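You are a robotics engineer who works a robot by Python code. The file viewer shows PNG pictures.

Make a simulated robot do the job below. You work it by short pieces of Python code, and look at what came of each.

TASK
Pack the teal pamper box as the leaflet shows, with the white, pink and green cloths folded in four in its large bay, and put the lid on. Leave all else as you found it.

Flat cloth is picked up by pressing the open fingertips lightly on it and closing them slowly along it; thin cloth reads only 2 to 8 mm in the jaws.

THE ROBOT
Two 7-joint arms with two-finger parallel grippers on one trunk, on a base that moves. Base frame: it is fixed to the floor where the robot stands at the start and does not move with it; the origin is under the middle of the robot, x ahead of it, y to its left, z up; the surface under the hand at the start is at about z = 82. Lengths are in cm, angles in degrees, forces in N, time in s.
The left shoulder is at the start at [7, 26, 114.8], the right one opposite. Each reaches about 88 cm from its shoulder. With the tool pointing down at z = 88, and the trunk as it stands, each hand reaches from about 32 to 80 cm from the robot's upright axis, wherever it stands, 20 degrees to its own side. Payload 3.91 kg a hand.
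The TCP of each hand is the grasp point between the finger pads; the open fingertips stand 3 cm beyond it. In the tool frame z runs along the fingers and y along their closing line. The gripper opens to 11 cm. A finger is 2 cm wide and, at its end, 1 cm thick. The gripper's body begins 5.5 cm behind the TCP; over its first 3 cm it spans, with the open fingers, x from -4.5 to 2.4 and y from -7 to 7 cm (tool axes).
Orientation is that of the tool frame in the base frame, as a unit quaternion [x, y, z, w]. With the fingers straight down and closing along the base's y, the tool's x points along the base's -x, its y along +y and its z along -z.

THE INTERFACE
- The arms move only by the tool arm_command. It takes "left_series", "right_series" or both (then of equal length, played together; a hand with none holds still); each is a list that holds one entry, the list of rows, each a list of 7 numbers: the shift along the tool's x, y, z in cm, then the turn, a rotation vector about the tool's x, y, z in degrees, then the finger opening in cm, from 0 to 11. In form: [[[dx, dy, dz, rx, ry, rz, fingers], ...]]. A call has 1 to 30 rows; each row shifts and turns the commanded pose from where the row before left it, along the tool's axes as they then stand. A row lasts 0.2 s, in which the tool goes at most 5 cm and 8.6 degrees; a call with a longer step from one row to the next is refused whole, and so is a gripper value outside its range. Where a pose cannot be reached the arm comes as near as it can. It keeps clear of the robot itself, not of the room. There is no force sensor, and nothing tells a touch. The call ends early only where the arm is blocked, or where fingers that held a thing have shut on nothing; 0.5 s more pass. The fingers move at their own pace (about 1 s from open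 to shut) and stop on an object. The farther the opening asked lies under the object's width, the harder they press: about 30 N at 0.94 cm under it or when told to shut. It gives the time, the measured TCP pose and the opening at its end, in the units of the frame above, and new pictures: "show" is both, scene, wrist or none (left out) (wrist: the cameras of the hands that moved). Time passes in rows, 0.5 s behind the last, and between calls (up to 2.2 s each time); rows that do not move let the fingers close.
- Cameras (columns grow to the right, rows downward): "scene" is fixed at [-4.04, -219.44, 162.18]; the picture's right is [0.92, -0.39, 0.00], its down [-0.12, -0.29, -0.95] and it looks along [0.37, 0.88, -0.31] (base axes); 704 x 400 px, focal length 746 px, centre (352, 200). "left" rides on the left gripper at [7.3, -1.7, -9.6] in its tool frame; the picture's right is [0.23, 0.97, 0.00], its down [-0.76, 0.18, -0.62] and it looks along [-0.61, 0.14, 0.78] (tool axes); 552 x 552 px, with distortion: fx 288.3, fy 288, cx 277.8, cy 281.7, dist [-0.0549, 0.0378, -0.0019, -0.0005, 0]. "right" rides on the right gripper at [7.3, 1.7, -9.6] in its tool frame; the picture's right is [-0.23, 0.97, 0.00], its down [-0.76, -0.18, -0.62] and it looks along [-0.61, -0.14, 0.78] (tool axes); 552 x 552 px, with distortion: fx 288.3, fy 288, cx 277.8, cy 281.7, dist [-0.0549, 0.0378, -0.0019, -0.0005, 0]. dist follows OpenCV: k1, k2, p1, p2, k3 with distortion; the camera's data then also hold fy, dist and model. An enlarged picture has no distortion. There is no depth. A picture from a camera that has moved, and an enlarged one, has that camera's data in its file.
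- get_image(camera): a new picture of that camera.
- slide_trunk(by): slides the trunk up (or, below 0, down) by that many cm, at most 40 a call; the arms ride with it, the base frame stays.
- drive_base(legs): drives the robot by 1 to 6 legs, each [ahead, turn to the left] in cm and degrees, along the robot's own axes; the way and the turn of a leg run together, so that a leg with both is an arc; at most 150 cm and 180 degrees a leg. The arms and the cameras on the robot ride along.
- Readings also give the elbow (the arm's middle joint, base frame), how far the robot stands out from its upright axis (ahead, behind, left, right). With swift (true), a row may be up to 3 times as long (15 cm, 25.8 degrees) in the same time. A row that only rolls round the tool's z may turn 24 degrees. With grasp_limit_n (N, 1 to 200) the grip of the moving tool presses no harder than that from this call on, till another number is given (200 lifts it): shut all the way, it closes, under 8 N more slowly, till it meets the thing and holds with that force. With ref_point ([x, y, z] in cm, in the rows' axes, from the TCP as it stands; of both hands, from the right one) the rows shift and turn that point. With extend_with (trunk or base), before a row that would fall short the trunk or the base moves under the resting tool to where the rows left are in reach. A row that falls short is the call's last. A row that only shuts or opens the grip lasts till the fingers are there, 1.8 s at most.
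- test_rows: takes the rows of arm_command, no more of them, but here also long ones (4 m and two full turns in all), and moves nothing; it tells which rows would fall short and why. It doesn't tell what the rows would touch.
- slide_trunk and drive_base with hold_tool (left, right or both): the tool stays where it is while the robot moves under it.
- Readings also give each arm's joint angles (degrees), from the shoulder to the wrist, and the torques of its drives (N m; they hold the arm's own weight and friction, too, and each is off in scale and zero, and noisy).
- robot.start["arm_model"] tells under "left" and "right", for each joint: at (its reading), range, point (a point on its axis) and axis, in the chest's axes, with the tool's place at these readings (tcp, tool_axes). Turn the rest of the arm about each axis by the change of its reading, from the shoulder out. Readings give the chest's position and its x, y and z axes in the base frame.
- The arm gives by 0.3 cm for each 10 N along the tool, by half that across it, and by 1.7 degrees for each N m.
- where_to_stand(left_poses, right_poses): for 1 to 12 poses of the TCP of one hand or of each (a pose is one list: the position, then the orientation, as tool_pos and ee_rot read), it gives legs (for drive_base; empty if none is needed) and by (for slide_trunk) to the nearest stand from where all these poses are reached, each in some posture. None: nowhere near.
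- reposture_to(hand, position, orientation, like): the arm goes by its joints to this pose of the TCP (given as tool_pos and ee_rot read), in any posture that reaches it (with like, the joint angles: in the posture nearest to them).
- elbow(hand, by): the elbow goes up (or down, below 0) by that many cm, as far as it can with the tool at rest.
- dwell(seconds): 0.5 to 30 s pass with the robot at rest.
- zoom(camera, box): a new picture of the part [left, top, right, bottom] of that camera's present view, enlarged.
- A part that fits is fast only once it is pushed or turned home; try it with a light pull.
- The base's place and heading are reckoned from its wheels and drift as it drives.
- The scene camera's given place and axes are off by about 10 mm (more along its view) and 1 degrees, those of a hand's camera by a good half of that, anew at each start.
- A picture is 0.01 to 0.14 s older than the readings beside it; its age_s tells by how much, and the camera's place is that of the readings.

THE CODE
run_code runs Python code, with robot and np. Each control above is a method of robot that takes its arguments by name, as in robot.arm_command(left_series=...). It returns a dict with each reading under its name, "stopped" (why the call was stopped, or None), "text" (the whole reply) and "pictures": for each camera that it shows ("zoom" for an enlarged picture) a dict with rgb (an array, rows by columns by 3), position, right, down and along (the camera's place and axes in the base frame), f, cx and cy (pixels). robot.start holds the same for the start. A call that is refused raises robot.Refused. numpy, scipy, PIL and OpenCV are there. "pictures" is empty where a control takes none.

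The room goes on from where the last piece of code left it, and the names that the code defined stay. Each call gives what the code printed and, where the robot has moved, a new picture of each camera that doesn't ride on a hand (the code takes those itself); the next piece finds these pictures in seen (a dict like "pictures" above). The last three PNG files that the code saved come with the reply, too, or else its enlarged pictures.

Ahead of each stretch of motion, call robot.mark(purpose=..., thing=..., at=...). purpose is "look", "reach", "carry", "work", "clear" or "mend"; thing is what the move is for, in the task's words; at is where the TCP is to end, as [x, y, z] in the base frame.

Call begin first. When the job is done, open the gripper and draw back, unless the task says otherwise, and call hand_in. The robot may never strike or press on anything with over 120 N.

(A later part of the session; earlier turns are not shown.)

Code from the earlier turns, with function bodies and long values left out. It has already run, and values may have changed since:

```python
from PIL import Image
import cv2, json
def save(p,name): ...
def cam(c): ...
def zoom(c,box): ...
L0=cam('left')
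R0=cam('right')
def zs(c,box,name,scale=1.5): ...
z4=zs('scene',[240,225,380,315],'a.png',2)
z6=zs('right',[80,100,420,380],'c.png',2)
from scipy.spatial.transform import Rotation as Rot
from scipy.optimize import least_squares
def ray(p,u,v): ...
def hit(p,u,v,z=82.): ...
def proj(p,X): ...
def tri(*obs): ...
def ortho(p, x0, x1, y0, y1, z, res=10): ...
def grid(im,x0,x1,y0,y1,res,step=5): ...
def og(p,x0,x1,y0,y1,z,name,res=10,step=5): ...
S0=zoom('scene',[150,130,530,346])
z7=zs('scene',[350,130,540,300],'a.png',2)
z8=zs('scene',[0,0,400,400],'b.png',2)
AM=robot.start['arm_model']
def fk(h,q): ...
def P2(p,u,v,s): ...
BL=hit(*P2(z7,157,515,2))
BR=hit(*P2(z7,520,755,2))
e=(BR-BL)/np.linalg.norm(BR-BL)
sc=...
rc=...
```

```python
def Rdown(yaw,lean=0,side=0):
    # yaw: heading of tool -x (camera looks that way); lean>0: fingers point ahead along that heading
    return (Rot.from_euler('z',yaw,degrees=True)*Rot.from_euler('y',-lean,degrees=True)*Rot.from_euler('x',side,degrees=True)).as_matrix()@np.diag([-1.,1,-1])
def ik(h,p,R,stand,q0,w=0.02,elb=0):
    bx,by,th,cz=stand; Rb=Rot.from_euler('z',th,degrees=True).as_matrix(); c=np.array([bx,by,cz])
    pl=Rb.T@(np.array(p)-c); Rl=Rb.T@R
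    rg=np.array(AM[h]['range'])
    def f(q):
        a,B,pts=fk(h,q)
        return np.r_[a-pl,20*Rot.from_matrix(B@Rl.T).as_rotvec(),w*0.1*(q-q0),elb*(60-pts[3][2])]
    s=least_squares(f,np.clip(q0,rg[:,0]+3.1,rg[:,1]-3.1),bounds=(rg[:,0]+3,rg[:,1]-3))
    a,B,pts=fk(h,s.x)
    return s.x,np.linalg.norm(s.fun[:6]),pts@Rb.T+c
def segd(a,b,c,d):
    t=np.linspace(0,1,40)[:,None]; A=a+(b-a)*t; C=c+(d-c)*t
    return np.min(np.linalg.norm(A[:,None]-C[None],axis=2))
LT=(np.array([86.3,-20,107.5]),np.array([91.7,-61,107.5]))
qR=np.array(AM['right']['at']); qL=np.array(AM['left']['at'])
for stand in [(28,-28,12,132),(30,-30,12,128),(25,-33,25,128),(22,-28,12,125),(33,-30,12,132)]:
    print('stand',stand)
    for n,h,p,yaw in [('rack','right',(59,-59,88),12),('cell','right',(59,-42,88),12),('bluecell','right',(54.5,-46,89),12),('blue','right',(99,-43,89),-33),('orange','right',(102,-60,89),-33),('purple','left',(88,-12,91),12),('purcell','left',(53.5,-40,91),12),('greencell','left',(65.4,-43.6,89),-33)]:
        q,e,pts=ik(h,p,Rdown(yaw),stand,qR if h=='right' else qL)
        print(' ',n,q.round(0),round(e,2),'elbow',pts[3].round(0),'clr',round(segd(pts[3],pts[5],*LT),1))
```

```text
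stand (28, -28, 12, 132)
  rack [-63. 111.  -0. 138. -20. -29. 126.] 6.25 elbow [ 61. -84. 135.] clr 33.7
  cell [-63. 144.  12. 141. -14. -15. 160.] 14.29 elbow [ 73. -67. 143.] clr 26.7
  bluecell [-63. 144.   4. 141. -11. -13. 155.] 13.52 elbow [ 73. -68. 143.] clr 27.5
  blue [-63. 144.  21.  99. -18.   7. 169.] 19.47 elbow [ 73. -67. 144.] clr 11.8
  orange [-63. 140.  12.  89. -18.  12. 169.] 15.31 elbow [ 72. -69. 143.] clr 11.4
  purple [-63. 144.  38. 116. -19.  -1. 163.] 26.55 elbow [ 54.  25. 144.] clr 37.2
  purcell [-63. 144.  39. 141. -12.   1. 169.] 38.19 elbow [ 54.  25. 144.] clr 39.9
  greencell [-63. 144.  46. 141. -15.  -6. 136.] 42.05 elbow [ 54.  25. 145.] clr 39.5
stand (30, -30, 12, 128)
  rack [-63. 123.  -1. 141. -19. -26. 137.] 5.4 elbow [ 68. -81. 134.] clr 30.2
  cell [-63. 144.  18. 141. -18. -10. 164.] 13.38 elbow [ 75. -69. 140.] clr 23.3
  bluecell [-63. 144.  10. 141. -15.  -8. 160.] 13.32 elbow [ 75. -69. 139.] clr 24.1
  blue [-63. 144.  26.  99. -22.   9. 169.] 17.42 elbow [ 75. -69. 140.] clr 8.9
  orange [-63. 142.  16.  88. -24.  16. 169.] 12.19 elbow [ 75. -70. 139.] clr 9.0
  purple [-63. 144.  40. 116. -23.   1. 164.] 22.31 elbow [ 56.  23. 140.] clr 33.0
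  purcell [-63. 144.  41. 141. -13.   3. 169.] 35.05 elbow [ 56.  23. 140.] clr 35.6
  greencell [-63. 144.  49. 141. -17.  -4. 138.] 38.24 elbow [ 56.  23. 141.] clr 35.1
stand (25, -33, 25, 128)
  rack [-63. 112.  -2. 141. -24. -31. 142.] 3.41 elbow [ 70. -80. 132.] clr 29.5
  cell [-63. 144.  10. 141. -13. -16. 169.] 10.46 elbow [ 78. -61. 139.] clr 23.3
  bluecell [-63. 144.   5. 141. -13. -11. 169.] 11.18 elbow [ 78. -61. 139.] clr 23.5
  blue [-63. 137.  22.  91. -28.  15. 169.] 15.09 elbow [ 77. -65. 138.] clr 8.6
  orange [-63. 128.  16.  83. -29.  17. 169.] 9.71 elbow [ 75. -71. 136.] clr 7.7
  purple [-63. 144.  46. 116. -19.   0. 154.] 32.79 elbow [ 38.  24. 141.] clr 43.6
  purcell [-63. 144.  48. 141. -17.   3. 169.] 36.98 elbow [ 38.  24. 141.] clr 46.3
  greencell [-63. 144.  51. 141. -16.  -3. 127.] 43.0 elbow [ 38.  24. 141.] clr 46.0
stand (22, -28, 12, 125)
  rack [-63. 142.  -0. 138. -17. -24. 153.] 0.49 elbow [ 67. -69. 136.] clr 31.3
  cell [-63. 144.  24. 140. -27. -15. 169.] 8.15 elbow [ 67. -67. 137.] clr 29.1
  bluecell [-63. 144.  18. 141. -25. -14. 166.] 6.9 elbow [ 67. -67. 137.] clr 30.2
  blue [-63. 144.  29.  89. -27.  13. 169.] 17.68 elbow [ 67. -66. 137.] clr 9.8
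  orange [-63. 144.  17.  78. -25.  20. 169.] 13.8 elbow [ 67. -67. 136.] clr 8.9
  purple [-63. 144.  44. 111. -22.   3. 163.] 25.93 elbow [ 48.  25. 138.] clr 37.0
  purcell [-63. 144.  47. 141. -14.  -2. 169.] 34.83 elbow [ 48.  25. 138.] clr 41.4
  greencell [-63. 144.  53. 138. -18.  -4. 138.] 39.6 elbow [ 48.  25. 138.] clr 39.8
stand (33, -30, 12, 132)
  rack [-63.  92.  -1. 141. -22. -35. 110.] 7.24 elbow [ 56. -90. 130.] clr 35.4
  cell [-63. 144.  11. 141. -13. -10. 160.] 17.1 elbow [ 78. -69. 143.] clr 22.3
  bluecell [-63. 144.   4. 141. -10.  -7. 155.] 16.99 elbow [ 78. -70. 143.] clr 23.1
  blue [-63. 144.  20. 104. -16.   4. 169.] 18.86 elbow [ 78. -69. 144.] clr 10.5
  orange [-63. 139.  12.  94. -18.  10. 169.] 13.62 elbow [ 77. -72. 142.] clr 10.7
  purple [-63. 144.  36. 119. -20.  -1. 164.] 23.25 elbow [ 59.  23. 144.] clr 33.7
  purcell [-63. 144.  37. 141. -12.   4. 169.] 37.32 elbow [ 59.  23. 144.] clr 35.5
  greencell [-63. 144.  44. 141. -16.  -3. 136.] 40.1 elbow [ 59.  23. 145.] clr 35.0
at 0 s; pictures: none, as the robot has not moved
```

```python
def margin(h,q):
    rg=np.array(AM[h]['range']); return np.min(np.minimum(q-rg[:,0],rg[:,1]-q))
for stand in [(28,-28,12,115),(22,-26,12,115),(35,-25,0,115),(35,-22,-12,115),(38,-25,0,118),(25,-33,25,115),(15,-25,12,115)]:
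    print('stand',stand)
    for n,h,p,yaw in [('rack','right',(59,-59,88),12),('cell','right',(59,-42,88),12),('bluecell','right',(54.5,-46,89),12),('blue','right',(99,-43,89),12),('orange','right',(102,-60,89),12),('purple','left',(88,-12,91),12),('purcell','left',(53.5,-40,91),-33),('greencell','left',(65.4,-43.6,89),-33)]:
        q,e,pts=ik(h,p,Rdown(yaw),stand,qR if h=='right' else qL)
        print(' ',n,q.round(0),round(e,2),'elbow',pts[3].round(0),'clr',round(segd(pts[3],pts[5],*LT),1))
```

```text
stand (28, -28, 12, 115)
  rack [-43. 144. -12. 141. -16.  -1. 149.] 5.9 elbow [ 67. -70. 135.] clr 25.3
  cell [-63. 144.  36. 141. -36.  -2. 169.] 8.54 elbow [ 73. -66. 127.] clr 21.5
  bluecell [-60. 144.  29. 141. -34.   5. 169.] 10.73 elbow [ 73. -67. 128.] clr 21.8
  blue [-63. 144.  42.  92. -41.  16. 147.] 8.22 elbow [ 73. -66. 127.] clr 2.8
  orange [-63. 144.  26.  74. -39.  29. 133.] 4.31 elbow [ 73. -67. 127.] clr 4.6
  purple [-63. 144.  55. 112. -33.   6. 168.] 18.8 elbow [ 54.  25. 128.] clr 30.1
  purcell [-63. 144.  66. 141. -25.  12. 155.] 30.88 elbow [ 54.  25. 129.] clr 33.3
  greencell [-63. 144.  63. 141. -23.  -0. 148.] 34.6 elbow [ 54.  25. 128.] clr 33.3
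stand (22, -26, 12, 115)
  rack [-40. 144. -10. 141. -19.  -6. 151.] 1.52 elbow [ 60. -68. 136.] clr 30.4
  cell [-57. 144.  32. 141. -36.  -5. 169.] 5.23 elbow [ 66. -65. 130.] clr 27.1
  bluecell [-54. 144.  25. 141. -35.   3. 169.] 6.65 elbow [ 65. -65. 131.] clr 27.3
  blue [-63. 144.  38.  85. -37.  18. 143.] 10.46 elbow [ 67. -64. 127.] clr 3.4
  orange [-63. 144.  21.  69. -31.  30. 133.] 7.75 elbow [ 67. -65. 127.] clr 3.0
  purple [-63. 144.  55. 109. -29.   6. 166.] 23.03 elbow [ 48.  27. 128.] clr 34.8
  purcell [-63. 144.  66. 141. -24.   6. 153.] 32.19 elbow [ 48.  27. 129.] clr 39.3
  greencell [-63. 144.  63. 137. -21.  -0. 145.] 37.24 elbow [ 48.  27. 128.] clr 37.8
stand (35, -25, 0, 115)
  rack [-47. 144.  -1. 141. -23.   1. 145.] 6.78 elbow [ 66. -73. 134.] clr 24.9
  cell [-63. 144.  43. 141. -39.   7. 169.] 10.61 elbow [ 71. -72. 127.] clr 19.8
  bluecell [-63. 144.  39. 141. -41.  12. 169.] 12.36 elbow [ 71. -72. 127.] clr 20.4
  blue [-63. 144.  48. 103. -39.  10. 146.] 11.83 elbow [ 71. -71. 128.] clr 3.6
  orange [-63. 144.  37.  86. -42.  19. 130.] 6.95 elbow [ 71. -72. 127.] clr 4.4
  purple [-63. 144.  54. 114. -44.  11. 169.] 10.6 elbow [ 71.  21. 128.] clr 21.1
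  purcell [-63. 144.  66. 141. -25.  16. 168.] 30.67 elbow [ 71.  21. 129.] clr 22.0
  greencell [-63. 144.  63. 141. -24.   3. 161.] 31.22 elbow [ 71.  21. 128.] clr 21.9
stand (35, -22, -12, 115)
  rack [-52. 144.  23. 141. -39.  -3. 149.] 2.79 elbow [ 58. -75. 132.] clr 29.1
  cell [-63. 144.  50. 141. -42.   6. 163.] 9.59 elbow [ 61. -75. 128.] clr 25.4
  bluecell [-63. 144.  47. 141. -45.  10. 162.] 9.65 elbow [ 61. -75. 128.] clr 25.9
  blue [-63. 144.  51. 107. -31.   7. 139.] 19.02 elbow [ 61. -75. 128.] clr 11.0
  orange [-63. 144.  43.  91. -34.  13. 126.] 14.55 elbow [ 61. -75. 127.] clr 9.9
  purple [-63. 144.  52. 108. -54.  19. 169.] 8.16 elbow [ 80.  16. 128.] clr 16.4
  purcell [-63. 144.  62. 141. -24.  11. 169.] 28.75 elbow [ 80.  15. 128.] clr 16.6
  greencell [-63. 144.  61. 141. -26.  -1. 169.] 27.94 elbow [ 80.  16. 128.] clr 16.5
stand (38, -25, 0, 118)
  rack [-55. 144.  -6. 141. -14.  -7. 140.] 7.6 elbow [ 72. -74. 133.] clr 24.1
  cell [-63. 144.  34. 141. -32.   5. 166.] 12.71 elbow [ 74. -72. 130.] clr 18.0
  bluecell [-63. 144.  25. 141. -29.   7. 161.] 14.12 elbow [ 74. -72. 130.] clr 19.4
  blue [-63. 144.  44. 107. -36.   8. 148.] 11.61 elbow [ 74. -72. 131.] clr 4.1
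  orange [-63. 144.  33.  90. -38.  17. 133.] 6.3 elbow [ 74. -72. 130.] clr 5.2
  purple [-63. 144.  48. 118. -38.   7. 169.] 10.98 elbow [ 74.  21. 131.] clr 21.5
  purcell [-63. 144.  61. 141. -23.  16. 166.] 32.89 elbow [ 74.  21. 131.] clr 21.0
  greencell [-63. 144.  59. 141. -22.   4. 160.] 32.75 elbow [ 74.  21. 131.] clr 20.9
stand (25, -33, 25, 115)
  rack [-43. 144. -27. 141.  -5.   1. 151.] 7.58 elbow [ 72. -65. 135.] clr 22.6
  cell [-57. 144.  17. 141. -21.  -3. 169.] 9.57 elbow [ 76. -61. 130.] clr 19.5
  bluecell [-56. 144.  12. 141. -20.   4. 169.] 11.93 elbow [ 76. -62. 130.] clr 19.7
  blue [-63. 144.  34.  83. -46.  24. 151.] 3.33 elbow [ 78. -60. 127.] clr 5.2
  orange [-63. 144.   8.  66. -31.  42. 141.] 0.09 elbow [ 78. -61. 126.] clr 6.6
  purple [-63. 144.  57. 113. -26.   4. 157.] 27.5 elbow [ 38.  24. 128.] clr 39.1
  purcell [-63. 144.  66. 141. -24.  11. 142.] 31.79 elbow [ 38.  24. 129.] clr 42.0
  greencell [-63. 144.  64. 141. -21.   0. 136.] 37.68 elbow [ 38.  24. 128.] clr 42.0
stand (15, -25, 12, 115)
  rack [-49. 118.  31. 132. -62.  -0. 150.] 0.0 elbow [ 50. -78. 126.] clr 32.2
  cell [-63. 142.  46. 130. -53.   2. 169.] 2.7 elbow [ 60. -64. 127.] clr 28.3
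  bluecell [-50. 144.  24. 141. -36.  -4. 169.] 2.59 elbow [ 57. -64. 133.] clr 33.7
  blue [-63. 144.  35.  79. -31.  18. 141.] 14.2 elbow [ 60. -63. 127.] clr 7.7
  orange [-63. 144.  19.  65. -23.  28. 135.] 12.39 elbow [ 60. -64. 127.] clr 6.6
  purple [-63. 144.  54. 105. -26.   6. 164.] 27.62 elbow [ 41.  28. 128.] clr 39.7
  purcell [-63. 144.  66. 140. -24.   0. 149.] 33.61 elbow [ 41.  28. 129.] clr 45.5
  greencell [-63. 144.  63. 132. -20.   0. 142.] 39.7 elbow [ 41.  28. 128.] clr 42.5
at 0 s; pictures: none, as the robot has not moved
```

```python
qN={'right':np.array([100,45,-80,90,-20,0,90.]),'left':np.array([100,45,-80,90,-20,0,90.])}
for h in qN: print(h,fk(h,qN[h])[0],fk(h,qN[h])[2][3],fk(h,qN[h])[1][:,2])
def ikm(h,p,R,stand,n=6,seed=0):
    rs=np.random.RandomState(seed); out=[]
    rg=np.array(AM[h]['range'])
    for i in range(n):
        q0=qN[h]+rs.randn(7)*np.array([25,20,30,20,30,30,60])*(i>0)
        q,e,pts=ik(h,p,R,stand,q0)
        out.append((e>0.1,-margin(h,q) if e<=0.1 else e,q,e,pts))
    out.sort(key=lambda t:t[:2]); return out[0][2:]
for stand in [(28,-28,12,135),(22,-26,12,130),(28,-28,12,125)]:
    print('stand',stand)
    for n,h,p,yaw in [('rack','right',(59,-59,88),12),('cell','right',(59,-42,88),12),('bluecell','right',(54.5,-46,89),12),('blue','right',(99,-43,89),12),('orange','right',(102,-60,89),12),('purple','left',(88,-12,91),12),('purcell','left',(53.5,-40,91),-33),('greencell','left',(65.4,-43.6,89),-33)]:
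        q,e,pts=ikm(h,p,Rdown(yaw),stand)
        print(' ',n,q.round(0),round(e,2),'elbow',pts[3].round(0),'clr',round(segd(pts[3],pts[5],*LT),1))
```

```text
right [ 71.9  -18.02  11.39] [ 35.37 -50.62   5.58] [ 0.72  0.7  -0.05]
left [71.88 18.01 11.39] [35.36 50.62  5.57] [ 0.72 -0.7  -0.05]
stand (28, -28, 12, 135)
  rack [ 49.  66. -98. 131. -63. -41. 146.] 0.01 elbow [ 60. -82. 123.] clr 32.2
  cell [ -14.   13.  -25.  130.   13. -112.   15.] 0.14 elbow [ 35. -60.  98.] clr 30.0
  bluecell [  -3.   38.  -62.  139.   50. -109.   20.] 0.0 elbow [ 45. -73. 104.] clr 34.9
  blue [ 45.   0.  -0.  45.  26. -91. -26.] 0.0 elbow [ 69. -46. 111.] clr 1.4
  orange [ 63.  21.  -4.   5. -33. -66.  13.] 0.01 elbow [ 75. -58. 122.] clr 5.3
  purple [  81.  -15. -134.   35.  -56.   26.  151.] 0.01 elbow [ 66.  -5. 127.] clr 8.6
  purcell [   7.  -19.  -69.   93.    1. -112.   25.] 0.45 elbow [ 38. -15. 100.] clr 35.3
  greencell [ 15. -20. -66.  81.   6. -97.  16.] 5.03 elbow [ 43. -14. 102.] clr 28.0
stand (22, -26, 12, 130)
  rack [  78.   68. -117.  130.  -62.  -27.  146.] 0.0 elbow [ 57. -80. 125.] clr 32.2
  cell [ 62.  43. -92. 128. -81. -27. 169.] 2.27 elbow [ 65. -67. 116.] clr 28.3
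  bluecell [  28.   46.  -94.  141.   81. -112.   13.] 1.81 elbow [ 52. -72. 105.] clr 36.0
  blue [ 63.   4.   4.  18.  13. -81. -17.] 0.0 elbow [ 69. -45. 116.] clr 2.9
  orange [ 66.  19.   8.  10.   0. -73. -20.] 2.14 elbow [ 70. -55. 118.] clr 3.4
  purple [ 63. -20. -11.  19.  -9. -83.  31.] 0.0 elbow [ 58.  -5. 117.] clr 8.5
  purcell [  17.  -20.  -74.   93.   24. -112.    9.] 3.1 elbow [ 38. -12.  97.] clr 37.0
  greencell [ 62. -20. -86.  68. -72. -29. 122.] 7.81 elbow [ 56.  -8. 114.] clr 25.3
stand (28, -28, 12, 125)
  rack [ 100.   63. -144.  141.  -53.  -26.  155.] 2.44 elbow [ 66. -80. 126.] clr 29.5
  cell [  43.   36. -112.  141.   81. -112.   29.] 5.02 elbow [ 65. -67. 101.] clr 28.3
  bluecell [  93.   37. -144.  141.  -38.  -26.  169.] 6.87 elbow [ 75. -66. 124.] clr 23.0
  blue [  92.   16. -128.   51.  -60.   24.  130.] 0.0 elbow [ 78. -52. 124.] clr 6.1
  orange [  86.   23. -130.   24.  -66.   35.  101.] 0.02 elbow [ 78. -57. 120.] clr 5.2
  purple [  92.   -9. -122.   50.  -66.   22.  153.] 0.0 elbow [ 67.  -2. 125.] clr 8.6
  purcell [ 74. -20. -95. 105. -81. -15. 168.] 5.56 elbow [ 65. -10. 115.] clr 24.5
  greencell [  25.  -20.  -75.   93.   34. -112.    1.] 6.12 elbow [ 48. -13.  94.] clr 28.1
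at 0 s; pictures: none, as the robot has not moved
```

```python
def axes0(h):
    m=AM[h]; R=np.eye(3); ax=[]
    for i in range(7):
        a=np.array(m['axis'][i]); a/=np.linalg.norm(a); ax.append(R@a)
        R=R@Rot.from_rotvec(a*np.radians(0-m['at'][i])).as_matrix()
    return np.array(ax)
AX={h:np.round(axes0(h)) for h in AM}; print(AX)
def aik(h,p,R,stand,n=120):
    """all solutions over the elbow swivel; returns q(n,7), elbow(n,3), margin"""
    bx,by,th,cz=stand; Rb=Rot.from_euler('z',th,degrees=True).as_matrix(); c=np.array([bx,by,cz])
    pl=Rb.T@(np.array(p,float)-c); Rl=Rb.T@R
    S=np.array([7,26.01 if h=='left' else -26.01,0]); W=pl-19*Rl[:,2]; d=np.linalg.norm(W-S); ax=AX[h]
    E0=np.array([3.1,0,-37.83]); F0=np.array([-3.1,0,-30.97])
    g=np.linspace(2,144,1500); Ws=E0+Rot.from_rotvec(np.radians(g)[:,None]*ax[3]).apply(F0); ds=np.linalg.norm(Ws,axis=1)
    k0=np.argmax(ds)
    if d>ds.max() or d<ds[-1]: return None
    q4=np.interp(-d,-ds[k0:],g[k0:]); R4=Rot.from_rotvec(np.radians(q4)*ax[3]); w0=E0+R4.apply(F0)
    u=(W-S)/d; Ra=Rot.align_vectors([u],[w0/np.linalg.norm(w0)])[0]
    Rs=Rot.from_rotvec(np.linspace(0,2*np.pi,n,endpoint=False)[:,None]*u)*Ra
    Rw=(Rs*R4).inv()*Rot.from_matrix(Rl@np.diag([-1.,1,-1]))
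    def dec(Rr,a):
        names=''.join('XYZ'[int(np.argmax(abs(v)))] for v in a); sg=a.sum(1)
        e=Rr.as_euler(names,degrees=True)
        e2=np.stack([e[:,0]+180,(-e[:,1] if names[0]==names[2] else 180-e[:,1]),e[:,2]+180],1)
        return [((x*sg+180)%360)-180 for x in (e,e2)]
    Q=[];El=[]
    el=(S+Rs.apply(E0))@Rb.T+c
    for a in dec(Rs,ax[:3]):
        for b in dec(Rw,ax[4:]):
            Q.append(np.c_[a,np.full(n,q4),b]); El.append(el)
    Q=np.vstack(Q); El=np.vstack(El); rg=np.array(AM[h]['range'])
    M=np.minimum(Q-rg[:,0],rg[:,1]-Q).min(1); ok=M>0
    if not ok.any(): return None
    return Q[ok],El[ok],M[ok]
import warnings; warnings.filterwarnings('ignore')
r=aik('right',[44.03,-35.66,112.36],Rdown(0),(0,0,0,114.79)); i=np.argmin(np.abs(r[0]-qR).sum(1)); print(r[0][i],r[1][i])
def fam(Q): return (Q[:,1]>90)*1
for cz in (105,115,125):
  for F in (1,0):
    print('trunk',cz,'family','start' if F else 'normal')
    for x in range(75,20,-5):
        s=''
        for y in range(20,-65,-5):
            r=aik('right',[x,y,88],Rdown(0),(0,0,0,cz),60)
            m=None
            if r is not None:
                k=(fam(r[0])==F)&(r[1][:,2]>108)
                if k.any(): m=r[2][k].max()
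            s+='  .' if m is None else '%3d'%m
        print(x,s)
    print('  ',''.join('%3d'%abs(y) for y in range(20,-65,-5)))
```

```text
{'left': array([[ 0., -1.,  0.],
       [ 1.,  0.,  0.],
       [-0.,  0.,  1.],
       [-0., -1.,  0.],
       [ 1., -0.,  0.],
       [-0., -1.,  0.],
       [-0.,  0.,  1.]]), 'right': array([[ 0., -1.,  0.],
       [-1.,  0., -0.],
       [ 0., -0., -1.],
       [ 0., -1.,  0.],
       [-1., -0., -0.],
       [ 0., -1., -0.],
       [-0.,  0., -1.]])}
[-24.63 128.67  33.61 116.89 -75.27  31.82 140.55] [ 19.76 -54.47 136.42]
trunk 105 family start
75   .  .  .  .  .  .  .  .  .  .  .  .  .  .  .  .  .
70   .  .  .  .  .  .  .  .  .  .  .  .  .  .  .  .  .
65   .  .  .  .  .  .  .  .  .  .  .  0  1  3  3  2  .
60   .  .  .  .  .  .  .  .  .  0  3  6  8 10 11 10  9
55   .  .  .  .  .  .  .  .  .  3  7 11 13 15 17 18 17
50   .  .  .  .  .  .  .  .  2  7 11 14 19 22 23 23 23
45   .  .  .  .  .  .  .  .  0  6 14 19 21 23 25 25 25
40   .  .  .  .  .  .  .  .  .  1 10 12 15 19 25 26 25
35   .  .  .  .  .  .  .  .  .  .  0  2  6 11 17 24 27
30   .  .  .  .  .  .  .  .  .  .  .  .  .  3 10 17 24
25   .  .  .  .  .  .  .  .  .  .  .  .  .  .  4 11 20
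    20 15 10  5  0  5 10 15 20 25 30 35 40 45 50 55 60
trunk 105 family normal
75   .  .  .  .  .  .  .  0  7  9  7  5  .  .  .  .  .
70   .  .  .  .  8 13 14 15 15 13 14 12 14 13 10  .  .
65   .  .  1 11 17 18 19 17 15 16 15 13 13 16 17 15 13
60   .  1  9 11 11 12 13 16 19 16 15 14 11 13 12 11 12
55   .  6  4  3  4  5  7 10 14 18 15 12 13 10  8  8  6
50   1  0  5  7  5  1  0  4  8 14 16 12  9  7  7  5  8
45   .  5  8 12  9  7  2  .  1  8 13 10  8  6  9 12 13
40   2  8 12 15 16 12  7  1  .  1 10  9  5 11 14 17 20
35   2  9 15 20 20 13  8  4  0  .  0  2  6 11 17 23 25
30   1  7 13 19 13  6  0  .  .  .  .  .  .  3 10 17 25
25   .  4 10 15  7  .  .  .  .  .  .  .  .  .  4 11 20
    20 15 10  5  0  5 10 15 20 25 30 35 40 45 50 55 60
trunk 115 family start
75   .  .  .  .  .  .  .  .  .  .  .  .  .  .  .  .  .
70   .  .  .  .  .  .  .  .  .  .  .  .  .  .  .  .  .
65   .  .  .  .  .  .  .  .  .  .  .  .  .  .  .  .  .
60   .  .  .  .  .  .  .  .  .  .  .  .  1  2  3  1  .
55   .  .  .  .  .  .  .  .  .  .  1  4  6  8  9  8  7
50   .  .  .  .  .  .  .  .  .  0  4  7 10 13 15 16 15
45   .  .  .  .  .  .  .  .  .  2  6 10 15 18 22 24 25
40   .  .  .  .  .  .  .  .  .  0  8 13 16 21 26 32 34
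35   .  .  .  .  .  .  .  .  .  .  2  4  8 13 18 25 33
30   .  .  .  .  .  .  .  .  .  .  .  .  0  5 11 19 27
25   .  .  .  .  .  .  .  .  .  .  .  .  .  .  5 13 22
    20 15 10  5  0  5 10 15 20 25 30 35 40 45 50 55 60
trunk 115 family normal
75   .  .  .  .  .  .  .  . 12 14 12 11  .  .  .  .  .
70   .  .  .  .  9 17 18 19 18 18 18 17 17 17 14  .  .
65   .  .  1 12 18 19 21 19 21 20 19 19 17 18 19 18 16
60   .  1 10 12 13 13 14 17 20 21 19 18 19 16 17 16 15
55   .  6  5  5  5  6  8 12 16 19 20 18 17 17 15 16 14
50   1  0  4  5  3  0  1  5  9 14 17 19 16 14 16 13 15
45   .  3  7  9  9  4  1  .  3  9 16 14 15 14 12  9 12
40   2  7 11 14 13 10  6  1  .  3 11 13 12 10 13 14 16
35   2  8 13 17 19 15 10  6  .  .  2  4  8 13 18 20 21
30   0  6 11 17 14  8  2  .  .  .  .  .  0  5 11 19 27
25   .  3  9 13  8  1  .  .  .  .  .  .  .  .  5 13 22
    20 15 10  5  0  5 10 15 20 25 30 35 40 45 50 55 60
trunk 125 family start
75   .  .  .  .  .  .  .  .  .  .  .  .  .  .  .  .  .
70   .  .  .  .  .  .  .  .  .  .  .  .  .  .  .  .  .
65   .  .  .  .  .  .  .  .  .  .  .  .  .  .  .  .  .
60   .  .  .  .  .  .  .  .  .  .  .  .  .  .  .  .  .
55   .  .  .  .  .  .  .  .  .  .  .  .  .  .  .  .  .
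50   .  .  .  .  .  .  .  .  .  .  .  .  .  0  0  .  .
45   .  .  .  .  .  .  .  .  .  .  .  .  1  3  4  5  4
40   .  .  .  .  .  .  .  .  .  .  .  0  3  6  9 11 12
35   .  .  .  .  .  .  .  .  .  .  .  0  5  9 16 26 35
30   .  .  .  .  .  .  .  .  .  .  .  .  5 13 19 25 33
25   .  .  .  .  .  .  .  .  .  .  .  .  2  7 13 20 28
    20 15 10  5  0  5 10 15 20 25 30 35 40 45 50 55 60
trunk 125 family normal
75   .  .  .  .  .  .  .  .  .  .  .  .  .  .  .  .  .
70   .  .  .  .  . 13 20 20 22 22 22 22 23 20  .  .  .
65   .  .  .  8 17 22 22 24 23 23 24 23 23 24 22 22  .
60   .  .  8 15 16 17 19 21 24 23 25 23 25 23 25 23 23
55   .  5 10  9 10 11 13 16 19 24 22 25 22 25 22 24 24
50   .  5  2  3  2  4  6 10 14 19 23 23 24 22 24 23 24
45   0  0  5  6  5  1  .  3  8 14 21 21 24 23 23 23 25
40   .  4  7 10  9  6  2  .  2  9 17 20 20 24 22 24 23
35   2  8 11 14 15 11  7  1  .  4 10 12 15 20 24 22 20
30   1  6 12 16 20 15 10  6  0  .  2  4  8 13 19 21 22
25   .  3  9 13 16  9  4  .  .  .  .  .  2  7 13 20 23
    20 15 10  5  0  5 10 15 20 25 30 35 40 45 50 55 60
at 0 s; pictures: none, as the robot has not moved
```

```python
TH=12.3
def T2B(u,v,z=None):
    c,s=np.cos(np.radians(TH)),np.sin(np.radians(TH)); r=[u*c-v*s,u*s+v*c]
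    return np.array(r+([z] if z is not None else []))
def best(h,p,R,stand,zmin=108,LTs=None):
    r=aik(h,p,R,stand,180)
    if r is None: return None
    k=(r[0][:,1]<90)&(r[1][:,2]>zmin)
    if not k.any(): return None
    Q,E,M=[a[k] for a in r]; i=np.argmax(M)
    s='m%2d q%s el%s'%(M[i],Q[i].round(0),E[i].round(0))
    if LTs is not None:
        W=np.array(p)-19*R[:,2]; C=np.array([segd(e,W,*LTs) for e in E]); j=np.argmax(np.where(M>3,C,0))
        s+=' clr %.1f; best clr %.1f at q%s el%s'%(C[i],C[j],Q[j].round(0),E[j].round(0))
    return s
for cz in (120,126):
    st=(*T2B(6,-21),TH,cz); print(st)
    for n,p,yaw,lean in [('rack',(44.4,-70,88),0,0),('rackhi',(44.4,-70,103),0,0),('long',(49.5,-54,88),0,0),('longhi',(49.5,-54,100),0,0),('short',(46.5,-54,88),90,0),('short',(52,-54,88),90,0),('purcell',(44,-51,91),45,30),('bluecell',(44,-57,89),45,0),('yel',(68.3,-29.2,91),45,0),('pink',(65.4,-19.4,91),45,0),('purple',(82.4,-30.3,91),-30,30),('purple',(82.4,-30.3,91),0,30)]:
        print(n,best('right',T2B(*p),Rdown(TH+yaw,lean),st,100,LT))
for cz in (126,135):
    st=(*T2B(33,-21),TH,cz); print(st)
    for n,p,yaw,lean in [('blue',(87,-62,89.5),90,0),('orange',(86,-80,89.5),90,0),('bluehi',(88,-62,116),90,0),('orangehi',(86,-80,116),90,0)]:
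        print(n,best('right',T2B(*p),Rdown(TH+yaw,lean),st,100,LT))
```

```text
(np.float64(10.33591155838609), np.float64(-19.239774745490678), 12.3, 120)
rack m16 q[ 105.   84. -131.  118.  -66.  -10.  122.] el[ 37. -78. 120.] clr 32.9; best clr 32.9 at q[ 114.   82. -141.  118.  -65.  -10.  122.] el[ 38. -78. 121.]
rackhi m16 q[134.  -1. 131. 123.  36.  19. 155.] el[ 51. -39. 145.] clr 35.9; best clr 35.9 at q[103. -15. 100. 123.  78.   8. 163.] el[ 57. -28. 128.]
long m20 q[  97.   58. -124.  122.  -64.  -11.  150.] el[ 51. -68. 121.] clr 29.1; best clr 29.1 at q[ 109.   52. -142.  122.  -53.   -7.  152.] el[ 53. -66. 126.]
longhi m14 q[ 122.   58. -133.  126.  -69.    5.  153.] el[ 49. -69. 130.] clr 31.3; best clr 31.3 at q[ 130.   53. -144.  126.  -61.    7.  154.] el[ 49. -67. 134.]
short m16 q[ 101.   59. -130.  127.  -62.  -13.   63.] el[ 50. -69. 122.] clr 32.1; best clr 32.1 at q[ 109.   55. -142.  127.  -54.  -11.   64.] el[ 51. -67. 125.]
short m21 q[  99.   55. -126.  117.  -62.   -8.   58.] el[ 52. -67. 122.] clr 26.6; best clr 26.6 at q[ 110.   49. -142.  117.  -51.   -4.   61.] el[ 54. -64. 127.]
purcell m 2 q[105. -19. 138. 141.  81. -31. 102.] el[ 56. -26. 127.] clr 36.8; best clr 36.6 at q[104. -20. 137. 141.  83. -32. 102.] el[ 55. -25. 127.]
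bluecell m12 q[ 104.   67. -132.  131.  -64.  -14.  104.] el[ 46. -73. 122.] clr 34.3; best clr 34.3 at q[ 112.   63. -143.  131.  -58.  -13.  104.] el[ 48. -71. 125.]
yel m22 q[  98.   10. -123.   74.  -61.   16.  110.] el[ 60. -39. 123.] clr 14.9; best clr 14.9 at q[ 107.    2. -143.   74.  -43.   29.  122.] el[ 59. -35. 128.]
pink m21 q[  97.   -1. -121.   70.  -62.   17.  118.] el[ 59. -32. 123.] clr 22.9; best clr 23.7 at q[ 107.  -10. -143.   70.  -40.   33.  132.] el[ 56. -27. 128.]
purple m17 q[ 63.  -5. -45.  45. -65. -79. 129.] el[ 55. -30. 105.] clr 13.6; best clr 13.7 at q[ 60.  -9. -32.  45.  23. -85.  34.] el[ 54. -29. 104.]
purple m31 q[  87.    9. -110.   57.  -52.  -15.  139.] el[ 60. -38. 117.] clr 10.5; best clr 10.5 at q[ 52. -19.   4.  57.  60. -68. -55.] el[ 50. -25. 100.]
(np.float64(10.33591155838609), np.float64(-19.239774745490678), 12.3, 126)
rack m25 q[  81.   80. -115.  113.  -59.  -14.  119.] el[ 39. -77. 123.] clr 32.9; best clr 32.9 at q[ 105.   76. -143.  113.  -52.  -11.  121.] el[ 41. -76. 126.]
rackhi m15 q[122.  -1. 131. 122.  41.   9. 157.] el[ 55. -38. 145.] clr 35.9; best clr 35.9 at q[ 97. -14. 105. 122.  75.  -1. 163.] el[ 58. -29. 130.]
long m24 q[  87.   56. -121.  117.  -59.  -16.  146.] el[ 52. -68. 123.] clr 29.1; best clr 29.1 at q[ 101.   48. -143.  117.  -46.  -11.  150.] el[ 54. -64. 129.]
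longhi m16 q[ 109.   59. -127.  125.  -67.   -4.  152.] el[ 50. -69. 131.] clr 31.3; best clr 31.3 at q[ 119.   53. -142.  125.  -58.   -1.  153.] el[ 51. -67. 136.]
short m21 q[  86.   59. -123.  122.  -59.  -20.   59.] el[ 51. -69. 123.] clr 32.1; best clr 32.1 at q[ 101.   51. -143.  122.  -47.  -16.   62.] el[ 53. -65. 128.]
short m24 q[  86.   54. -120.  112.  -60.  -14.   55.] el[ 52. -67. 123.] clr 26.6; best clr 26.6 at q[ 101.   46. -142.  112.  -46.   -8.   59.] el[ 55. -63. 129.]
purcell m 8 q[  93.   70. -138.  136.  -20.  -30.   83.] el[ 45. -74. 125.] clr 41.0; best clr 41.0 at q[  97.   69. -142.  136.  -18.  -30.   83.] el[ 45. -74. 125.]
bluecell m17 q[  89.   65. -126.  126.  -59.  -21.  100.] el[ 47. -72. 124.] clr 34.3; best clr 34.3 at q[ 102.   60. -143.  126.  -50.  -18.  102.] el[ 50. -70. 128.]
yel m24 q[  90.    9. -122.   69.  -60.   11.  108.] el[ 60. -38. 125.] clr 14.9; best clr 14.9 at q[  99.    1. -143.   69.  -41.   26.  121.] el[ 59. -34. 130.]
pink m21 q[  88.   -2. -119.   65.  -63.   10.  115.] el[ 59. -31. 123.] clr 22.9; best clr 23.8 at q[  42.  -19.  -21.   65.    3. -111.  -20.] el[ 45. -25. 102.]
purple m20 q[ 73.  -3. -90.  36. -62. -38. 151.] el[ 57. -31. 115.] clr 13.6; best clr 13.7 at q[ 60.  -8. -41.  36. -18. -75.  81.] el[ 54. -29. 110.]
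purple m30 q[ 72.   8. -89.  51. -52. -31. 122.] el[ 58. -38. 115.] clr 10.5; best clr 10.5 at q[ 49. -16.   1.  51.  40. -65. -32.] el[ 49. -26. 105.]
(np.float64(36.716142068138204), np.float64(-13.487954316066308), 12.3, 126)
blue m24 q[  90.   54. -121.   92.  -59.   -1.   38.] el[ 79. -61. 124.] clr 6.1; best clr 8.5 at q[103.  -8. 143.  92.  38.  11.  96.] el[ 85. -26. 132.]
orange m25 q[  88.   64. -121.   73.  -59.    8.   11.] el[ 75. -65. 124.] clr 5.6; best clr 8.7 at q[100.  17. 143.  73.  37.  24.  83.] el[ 87. -42. 130.]
bluehi m10 q[131. -12. 137.  96.  50.  37. 100.] el[ 77. -25. 149.] clr 29.2; best clr 29.2 at q[122. -20. 121.  96.  68.  28. 107.] el[ 78. -21. 144.]
orangehi m23 q[123.   7. 122.  79.  60.  39.  94.] el[ 82. -37. 145.] clr 29.1; best clr 29.1 at q[113.   2. 107.  79.  77.  26. 100.] el[ 84. -34. 140.]
(np.float64(36.716142068138204), np.float64(-13.487954316066308), 12.3, 135)
blue m30 q[  77.   50. -116.   82.  -53.   -4.   33.] el[ 80. -58. 127.] clr 6.8; best clr 8.6 at q[ 90.  -7. 142.  82.  38.   6. 101.] el[ 85. -27. 132.]
orange m31 q[  72.   58. -112.   61.  -52.    8.    8.] el[ 76. -63. 127.] clr 6.4; best clr 8.7 at q[ 86.  17. 143.  61.  40.  19.  91.] el[ 86. -43. 130.]
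bluehi m13 q[ 118.   54. -131.   98.  -70.   13.   40.] el[ 77. -61. 144.] clr 29.2; best clr 29.2 at q[111. -20. 121.  98.  64.  17. 104.] el[ 81. -20. 147.]
orangehi m24 q[113.   7. 123.  81.  58.  28.  91.] el[ 85. -37. 148.] clr 29.1; best clr 29.1 at q[ 98.   1. 101.  81.  81.   9.  99.] el[ 86. -33. 140.]
at 0 s; pictures: none, as the robot has not moved
```

```python
ST={}
def upd(r):
    global ST
    for k,v in r.items():
        if k not in ('text','pictures'): ST[k]=v
    return r
upd(robot.start)
def show(r=None):
    for k in ('t','stopped','left_tool_pos','left_finger_gap','left_joint angles','right_tool_pos','right_finger_gap','right_joint angles','right_elbow','robot x, y, heading','chest position'): print(k,ST.get(k),end='; ')
    print()
tgt=T2B(4,-21); d=tgt-np.array([-0.03,-0.57]); a=np.degrees(np.arctan2(d[1],d[0]))
robot.mark(purpose='reach',thing='long divider',at=[55,-58,104])
r=upd(robot.slide_trunk(by=11)); 
r=upd(robot.drive_base(legs=[[0,float(a)],[float(np.linalg.norm(d)),0],[0,float(TH-a)]])); print(r['text'])
R1=cam('right'); L1=cam('left'); save(R1,'a.png'); save(L1,'b.png')
```

```text
t: 10.3
left_tool_pos: [38.41, 33.17, 122.52]
left_ee_rot: [-0.134, 0.991, 0.001, -0.001]
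left_finger_gap: 11.0
left_joint angles: [-18.5, 138.1, 24.0, 112.4, -67.4, 39.9, 139.0]
left_joint torques: [12.67, 11.39, 5.34, -4.6, 0.07, 0.14, 0.1]
left_elbow: [13.4, 34.1, 152.4]
right_tool_pos: [60.43, -42.11, 123.38]
right_ee_rot: [-0.132, 0.991, 0.001, 0.0]
right_finger_gap: 11.0
right_joint angles: [-27.5, 139.2, 43.2, 113.9, -73.5, 39.7, 150.1]
right_joint torques: [14.5, 6.42, 6.39, -3.84, 0.11, -0.07, 0.18]
right_elbow: [43.6, -60.8, 151.4]
trunk travel left (down, up): [-76.8, 17.2]
robot x, y, heading: [8.43, -19.38, 15.1]
stands out: [49.0, 28.0, 59.0, 57.0]
chest position: [8.53, -19.41, 125.79]
chest axes: [[0.9644, 0.2646, -0.0001], [-0.2646, 0.9644, -0.0003], [0.0, 0.0003, 1.0]]
at 10 s; pictures: scene, a.png, b.png
```

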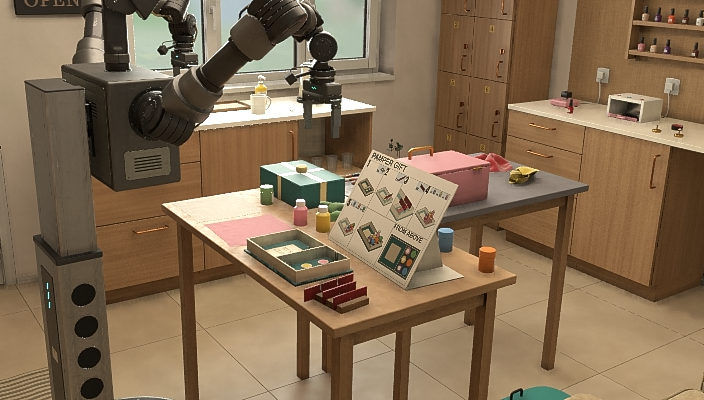

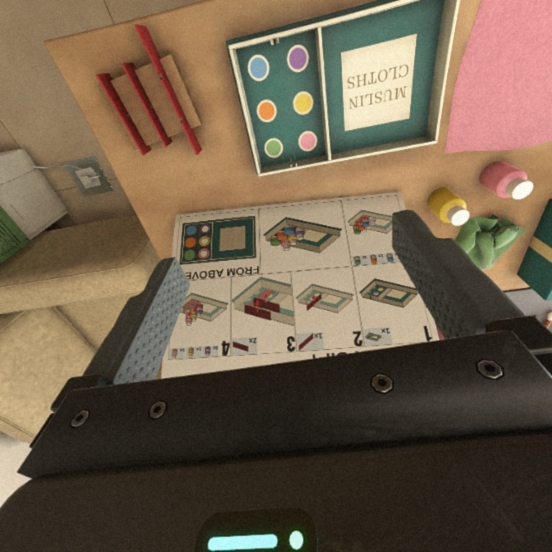

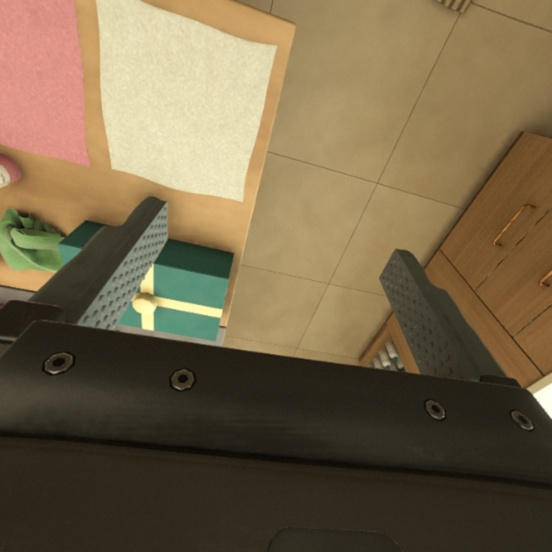

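```python
def stand():
    c=ST['chest position']; a=ST['chest axes'][0]; return (c[0],c[1],np.degrees(np.arctan2(a[1],a[0])),c[2])
def pose(h):
    return np.array(ST[h+'_tool_pos'],float), Rot.from_quat(ST[h+'_ee_rot']).as_matrix()
def tag(p,h):
    p['h']=h; p['tp'],p['tR']=pose(h); return p
_cam=cam; _zoom=zoom
def cam(c):
    r=robot.get_image(camera=c); p=r['pictures'][c]
    return tag(p,c) if c!='scene' else p
def zoom(c,box):
    r=robot.zoom(camera=c,box=[float(b) for b in box]); p=r['pictures']['zoom']
    return tag(p,c) if c!='scene' else p
tag(R1,'right'); tag(L1,'left')
R1a=zs('right',[215,0,475,200],'a.png',2)
R1b=zs('right',[70,10,230,170],'b.png',2)
og(R1,35,105,-80,15,82,'c.png',12)
print(R1a['position'],R1a['f'],R1a['cx'],R1a['cy'],R1a['along'],R1['along'])
```

```text
[ 52.98 -42.36 132.94] 601.3 132.6 599.9 [ 0.62  0.02 -0.78] [ 0.62  0.02 -0.78]
at 10 s; pictures: a.png, b.png, c.png
```

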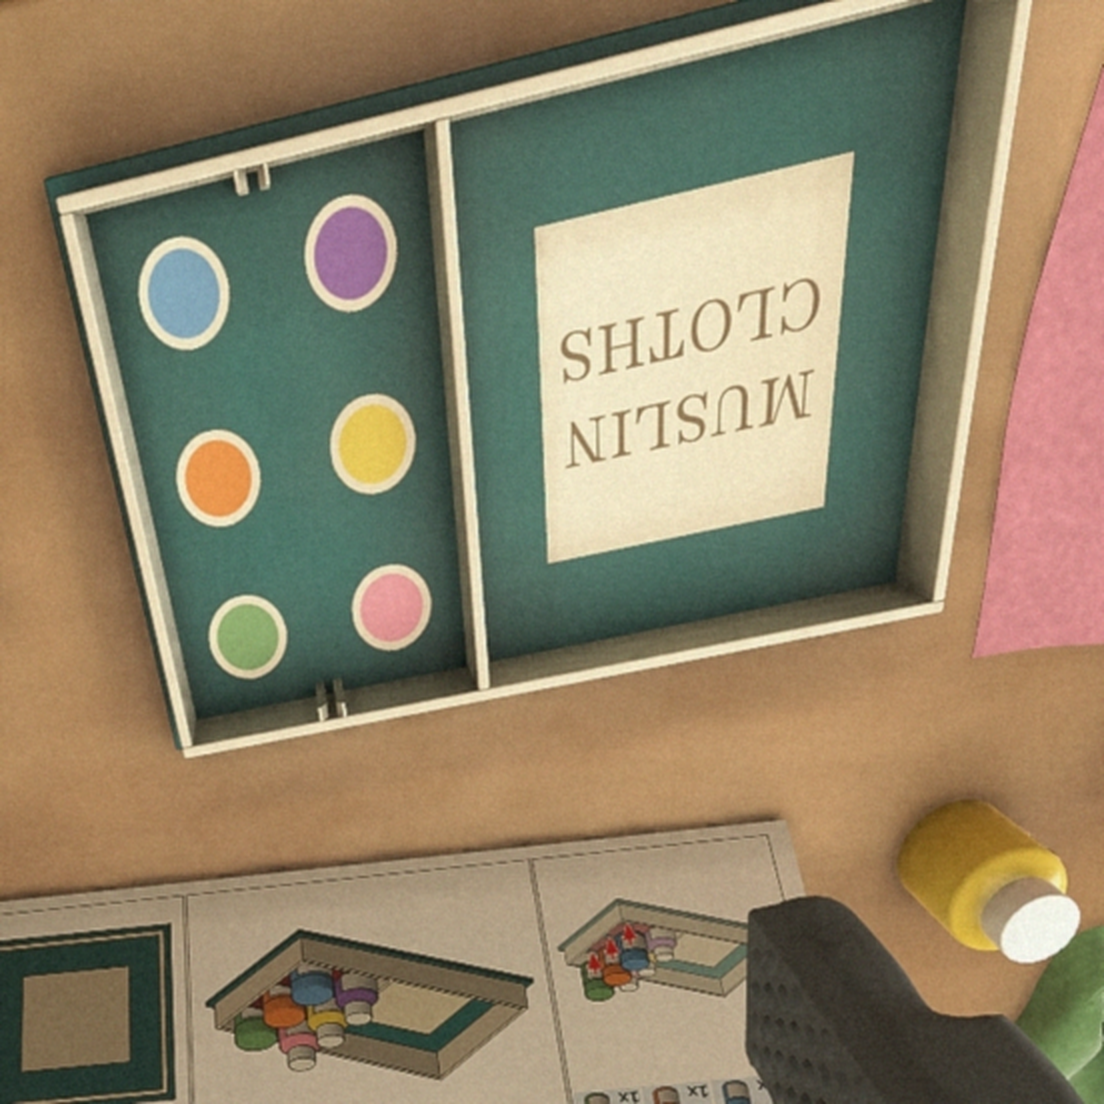

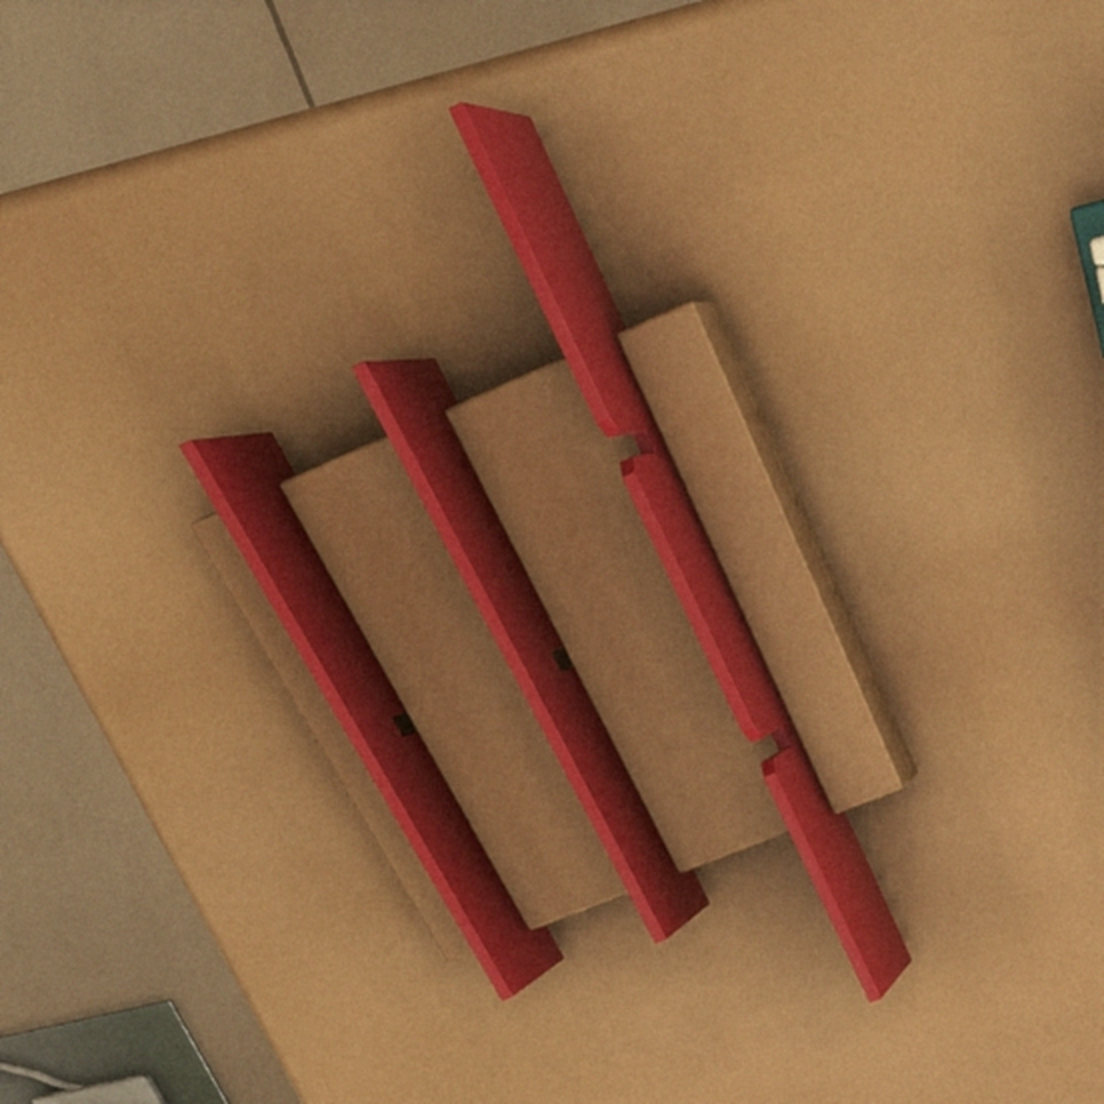

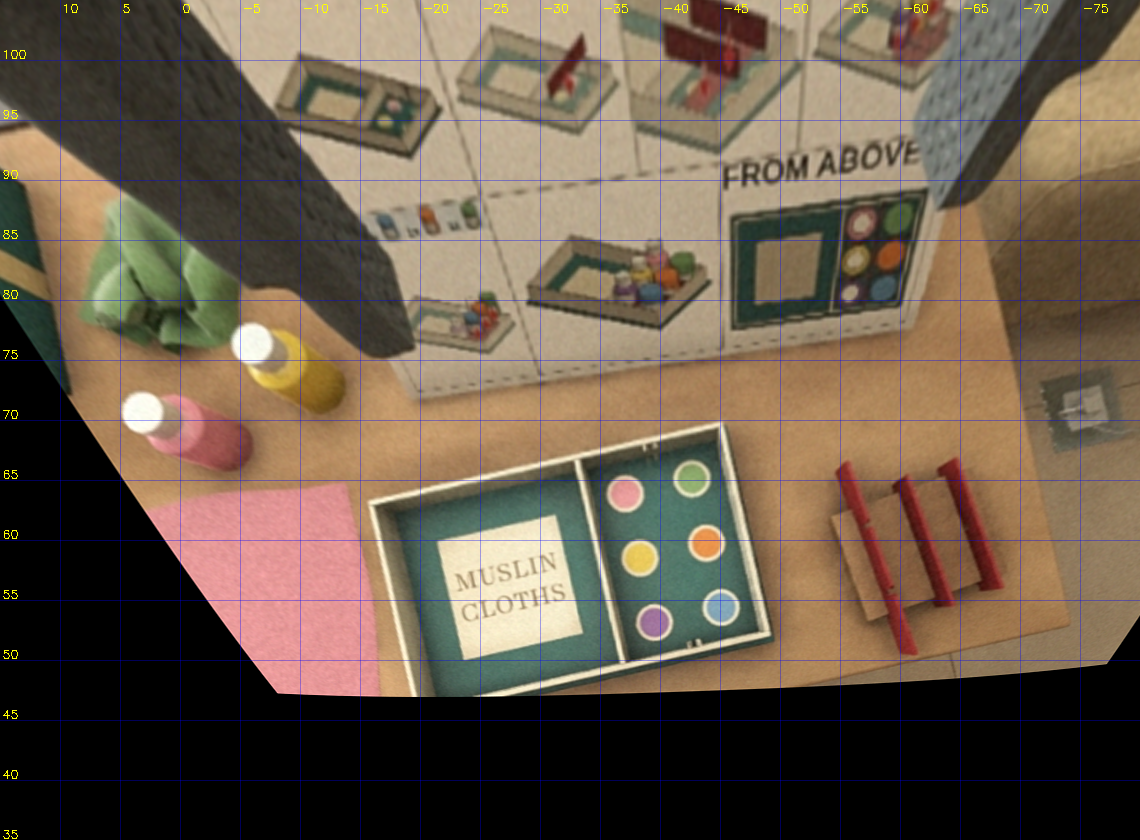

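```python
def fkw(h,q,st=None):
    bx,by,th,cz=st or stand(); Rb=Rot.from_euler('z',th,degrees=True).as_matrix(); c=np.array([bx,by,cz])
    a,B,pts=fk(h,q); return Rb@a+c,Rb@B,pts@Rb.T+c
p1=np.array([54,-52,108.]); Rr=Rdown(20)
Q,E,M=aik('right',p1,Rr,stand(),180)
k=(Q[:,1]<90)&(Q[:,2]<0); print(np.c_[Q[k],E[k],M[k]])
q1=Q[k][np.argmax(M[k])]; q0=np.array(ST['right_joint angles'])
for s in np.linspace(0,1,9):
    a,B,pts=fkw('right',q0+(q1-q0)*s); print(a,B[:,2],pts[3])
print(robot.test_rows(right_series=[[[0,0,15,0,0,0,3]]])['text'])
```

```text
[]
Traceback (most recent call last):
  File "code14", line 8, in <module>
    q1=Q[k][np.argmax(M[k])]; q0=np.array(ST['right_joint angles'])
            ~~~~~~~~~^^^^^^
ValueError: attempt to get argmax of an empty sequence
at 10 s; pictures: none, as the robot has not moved
```

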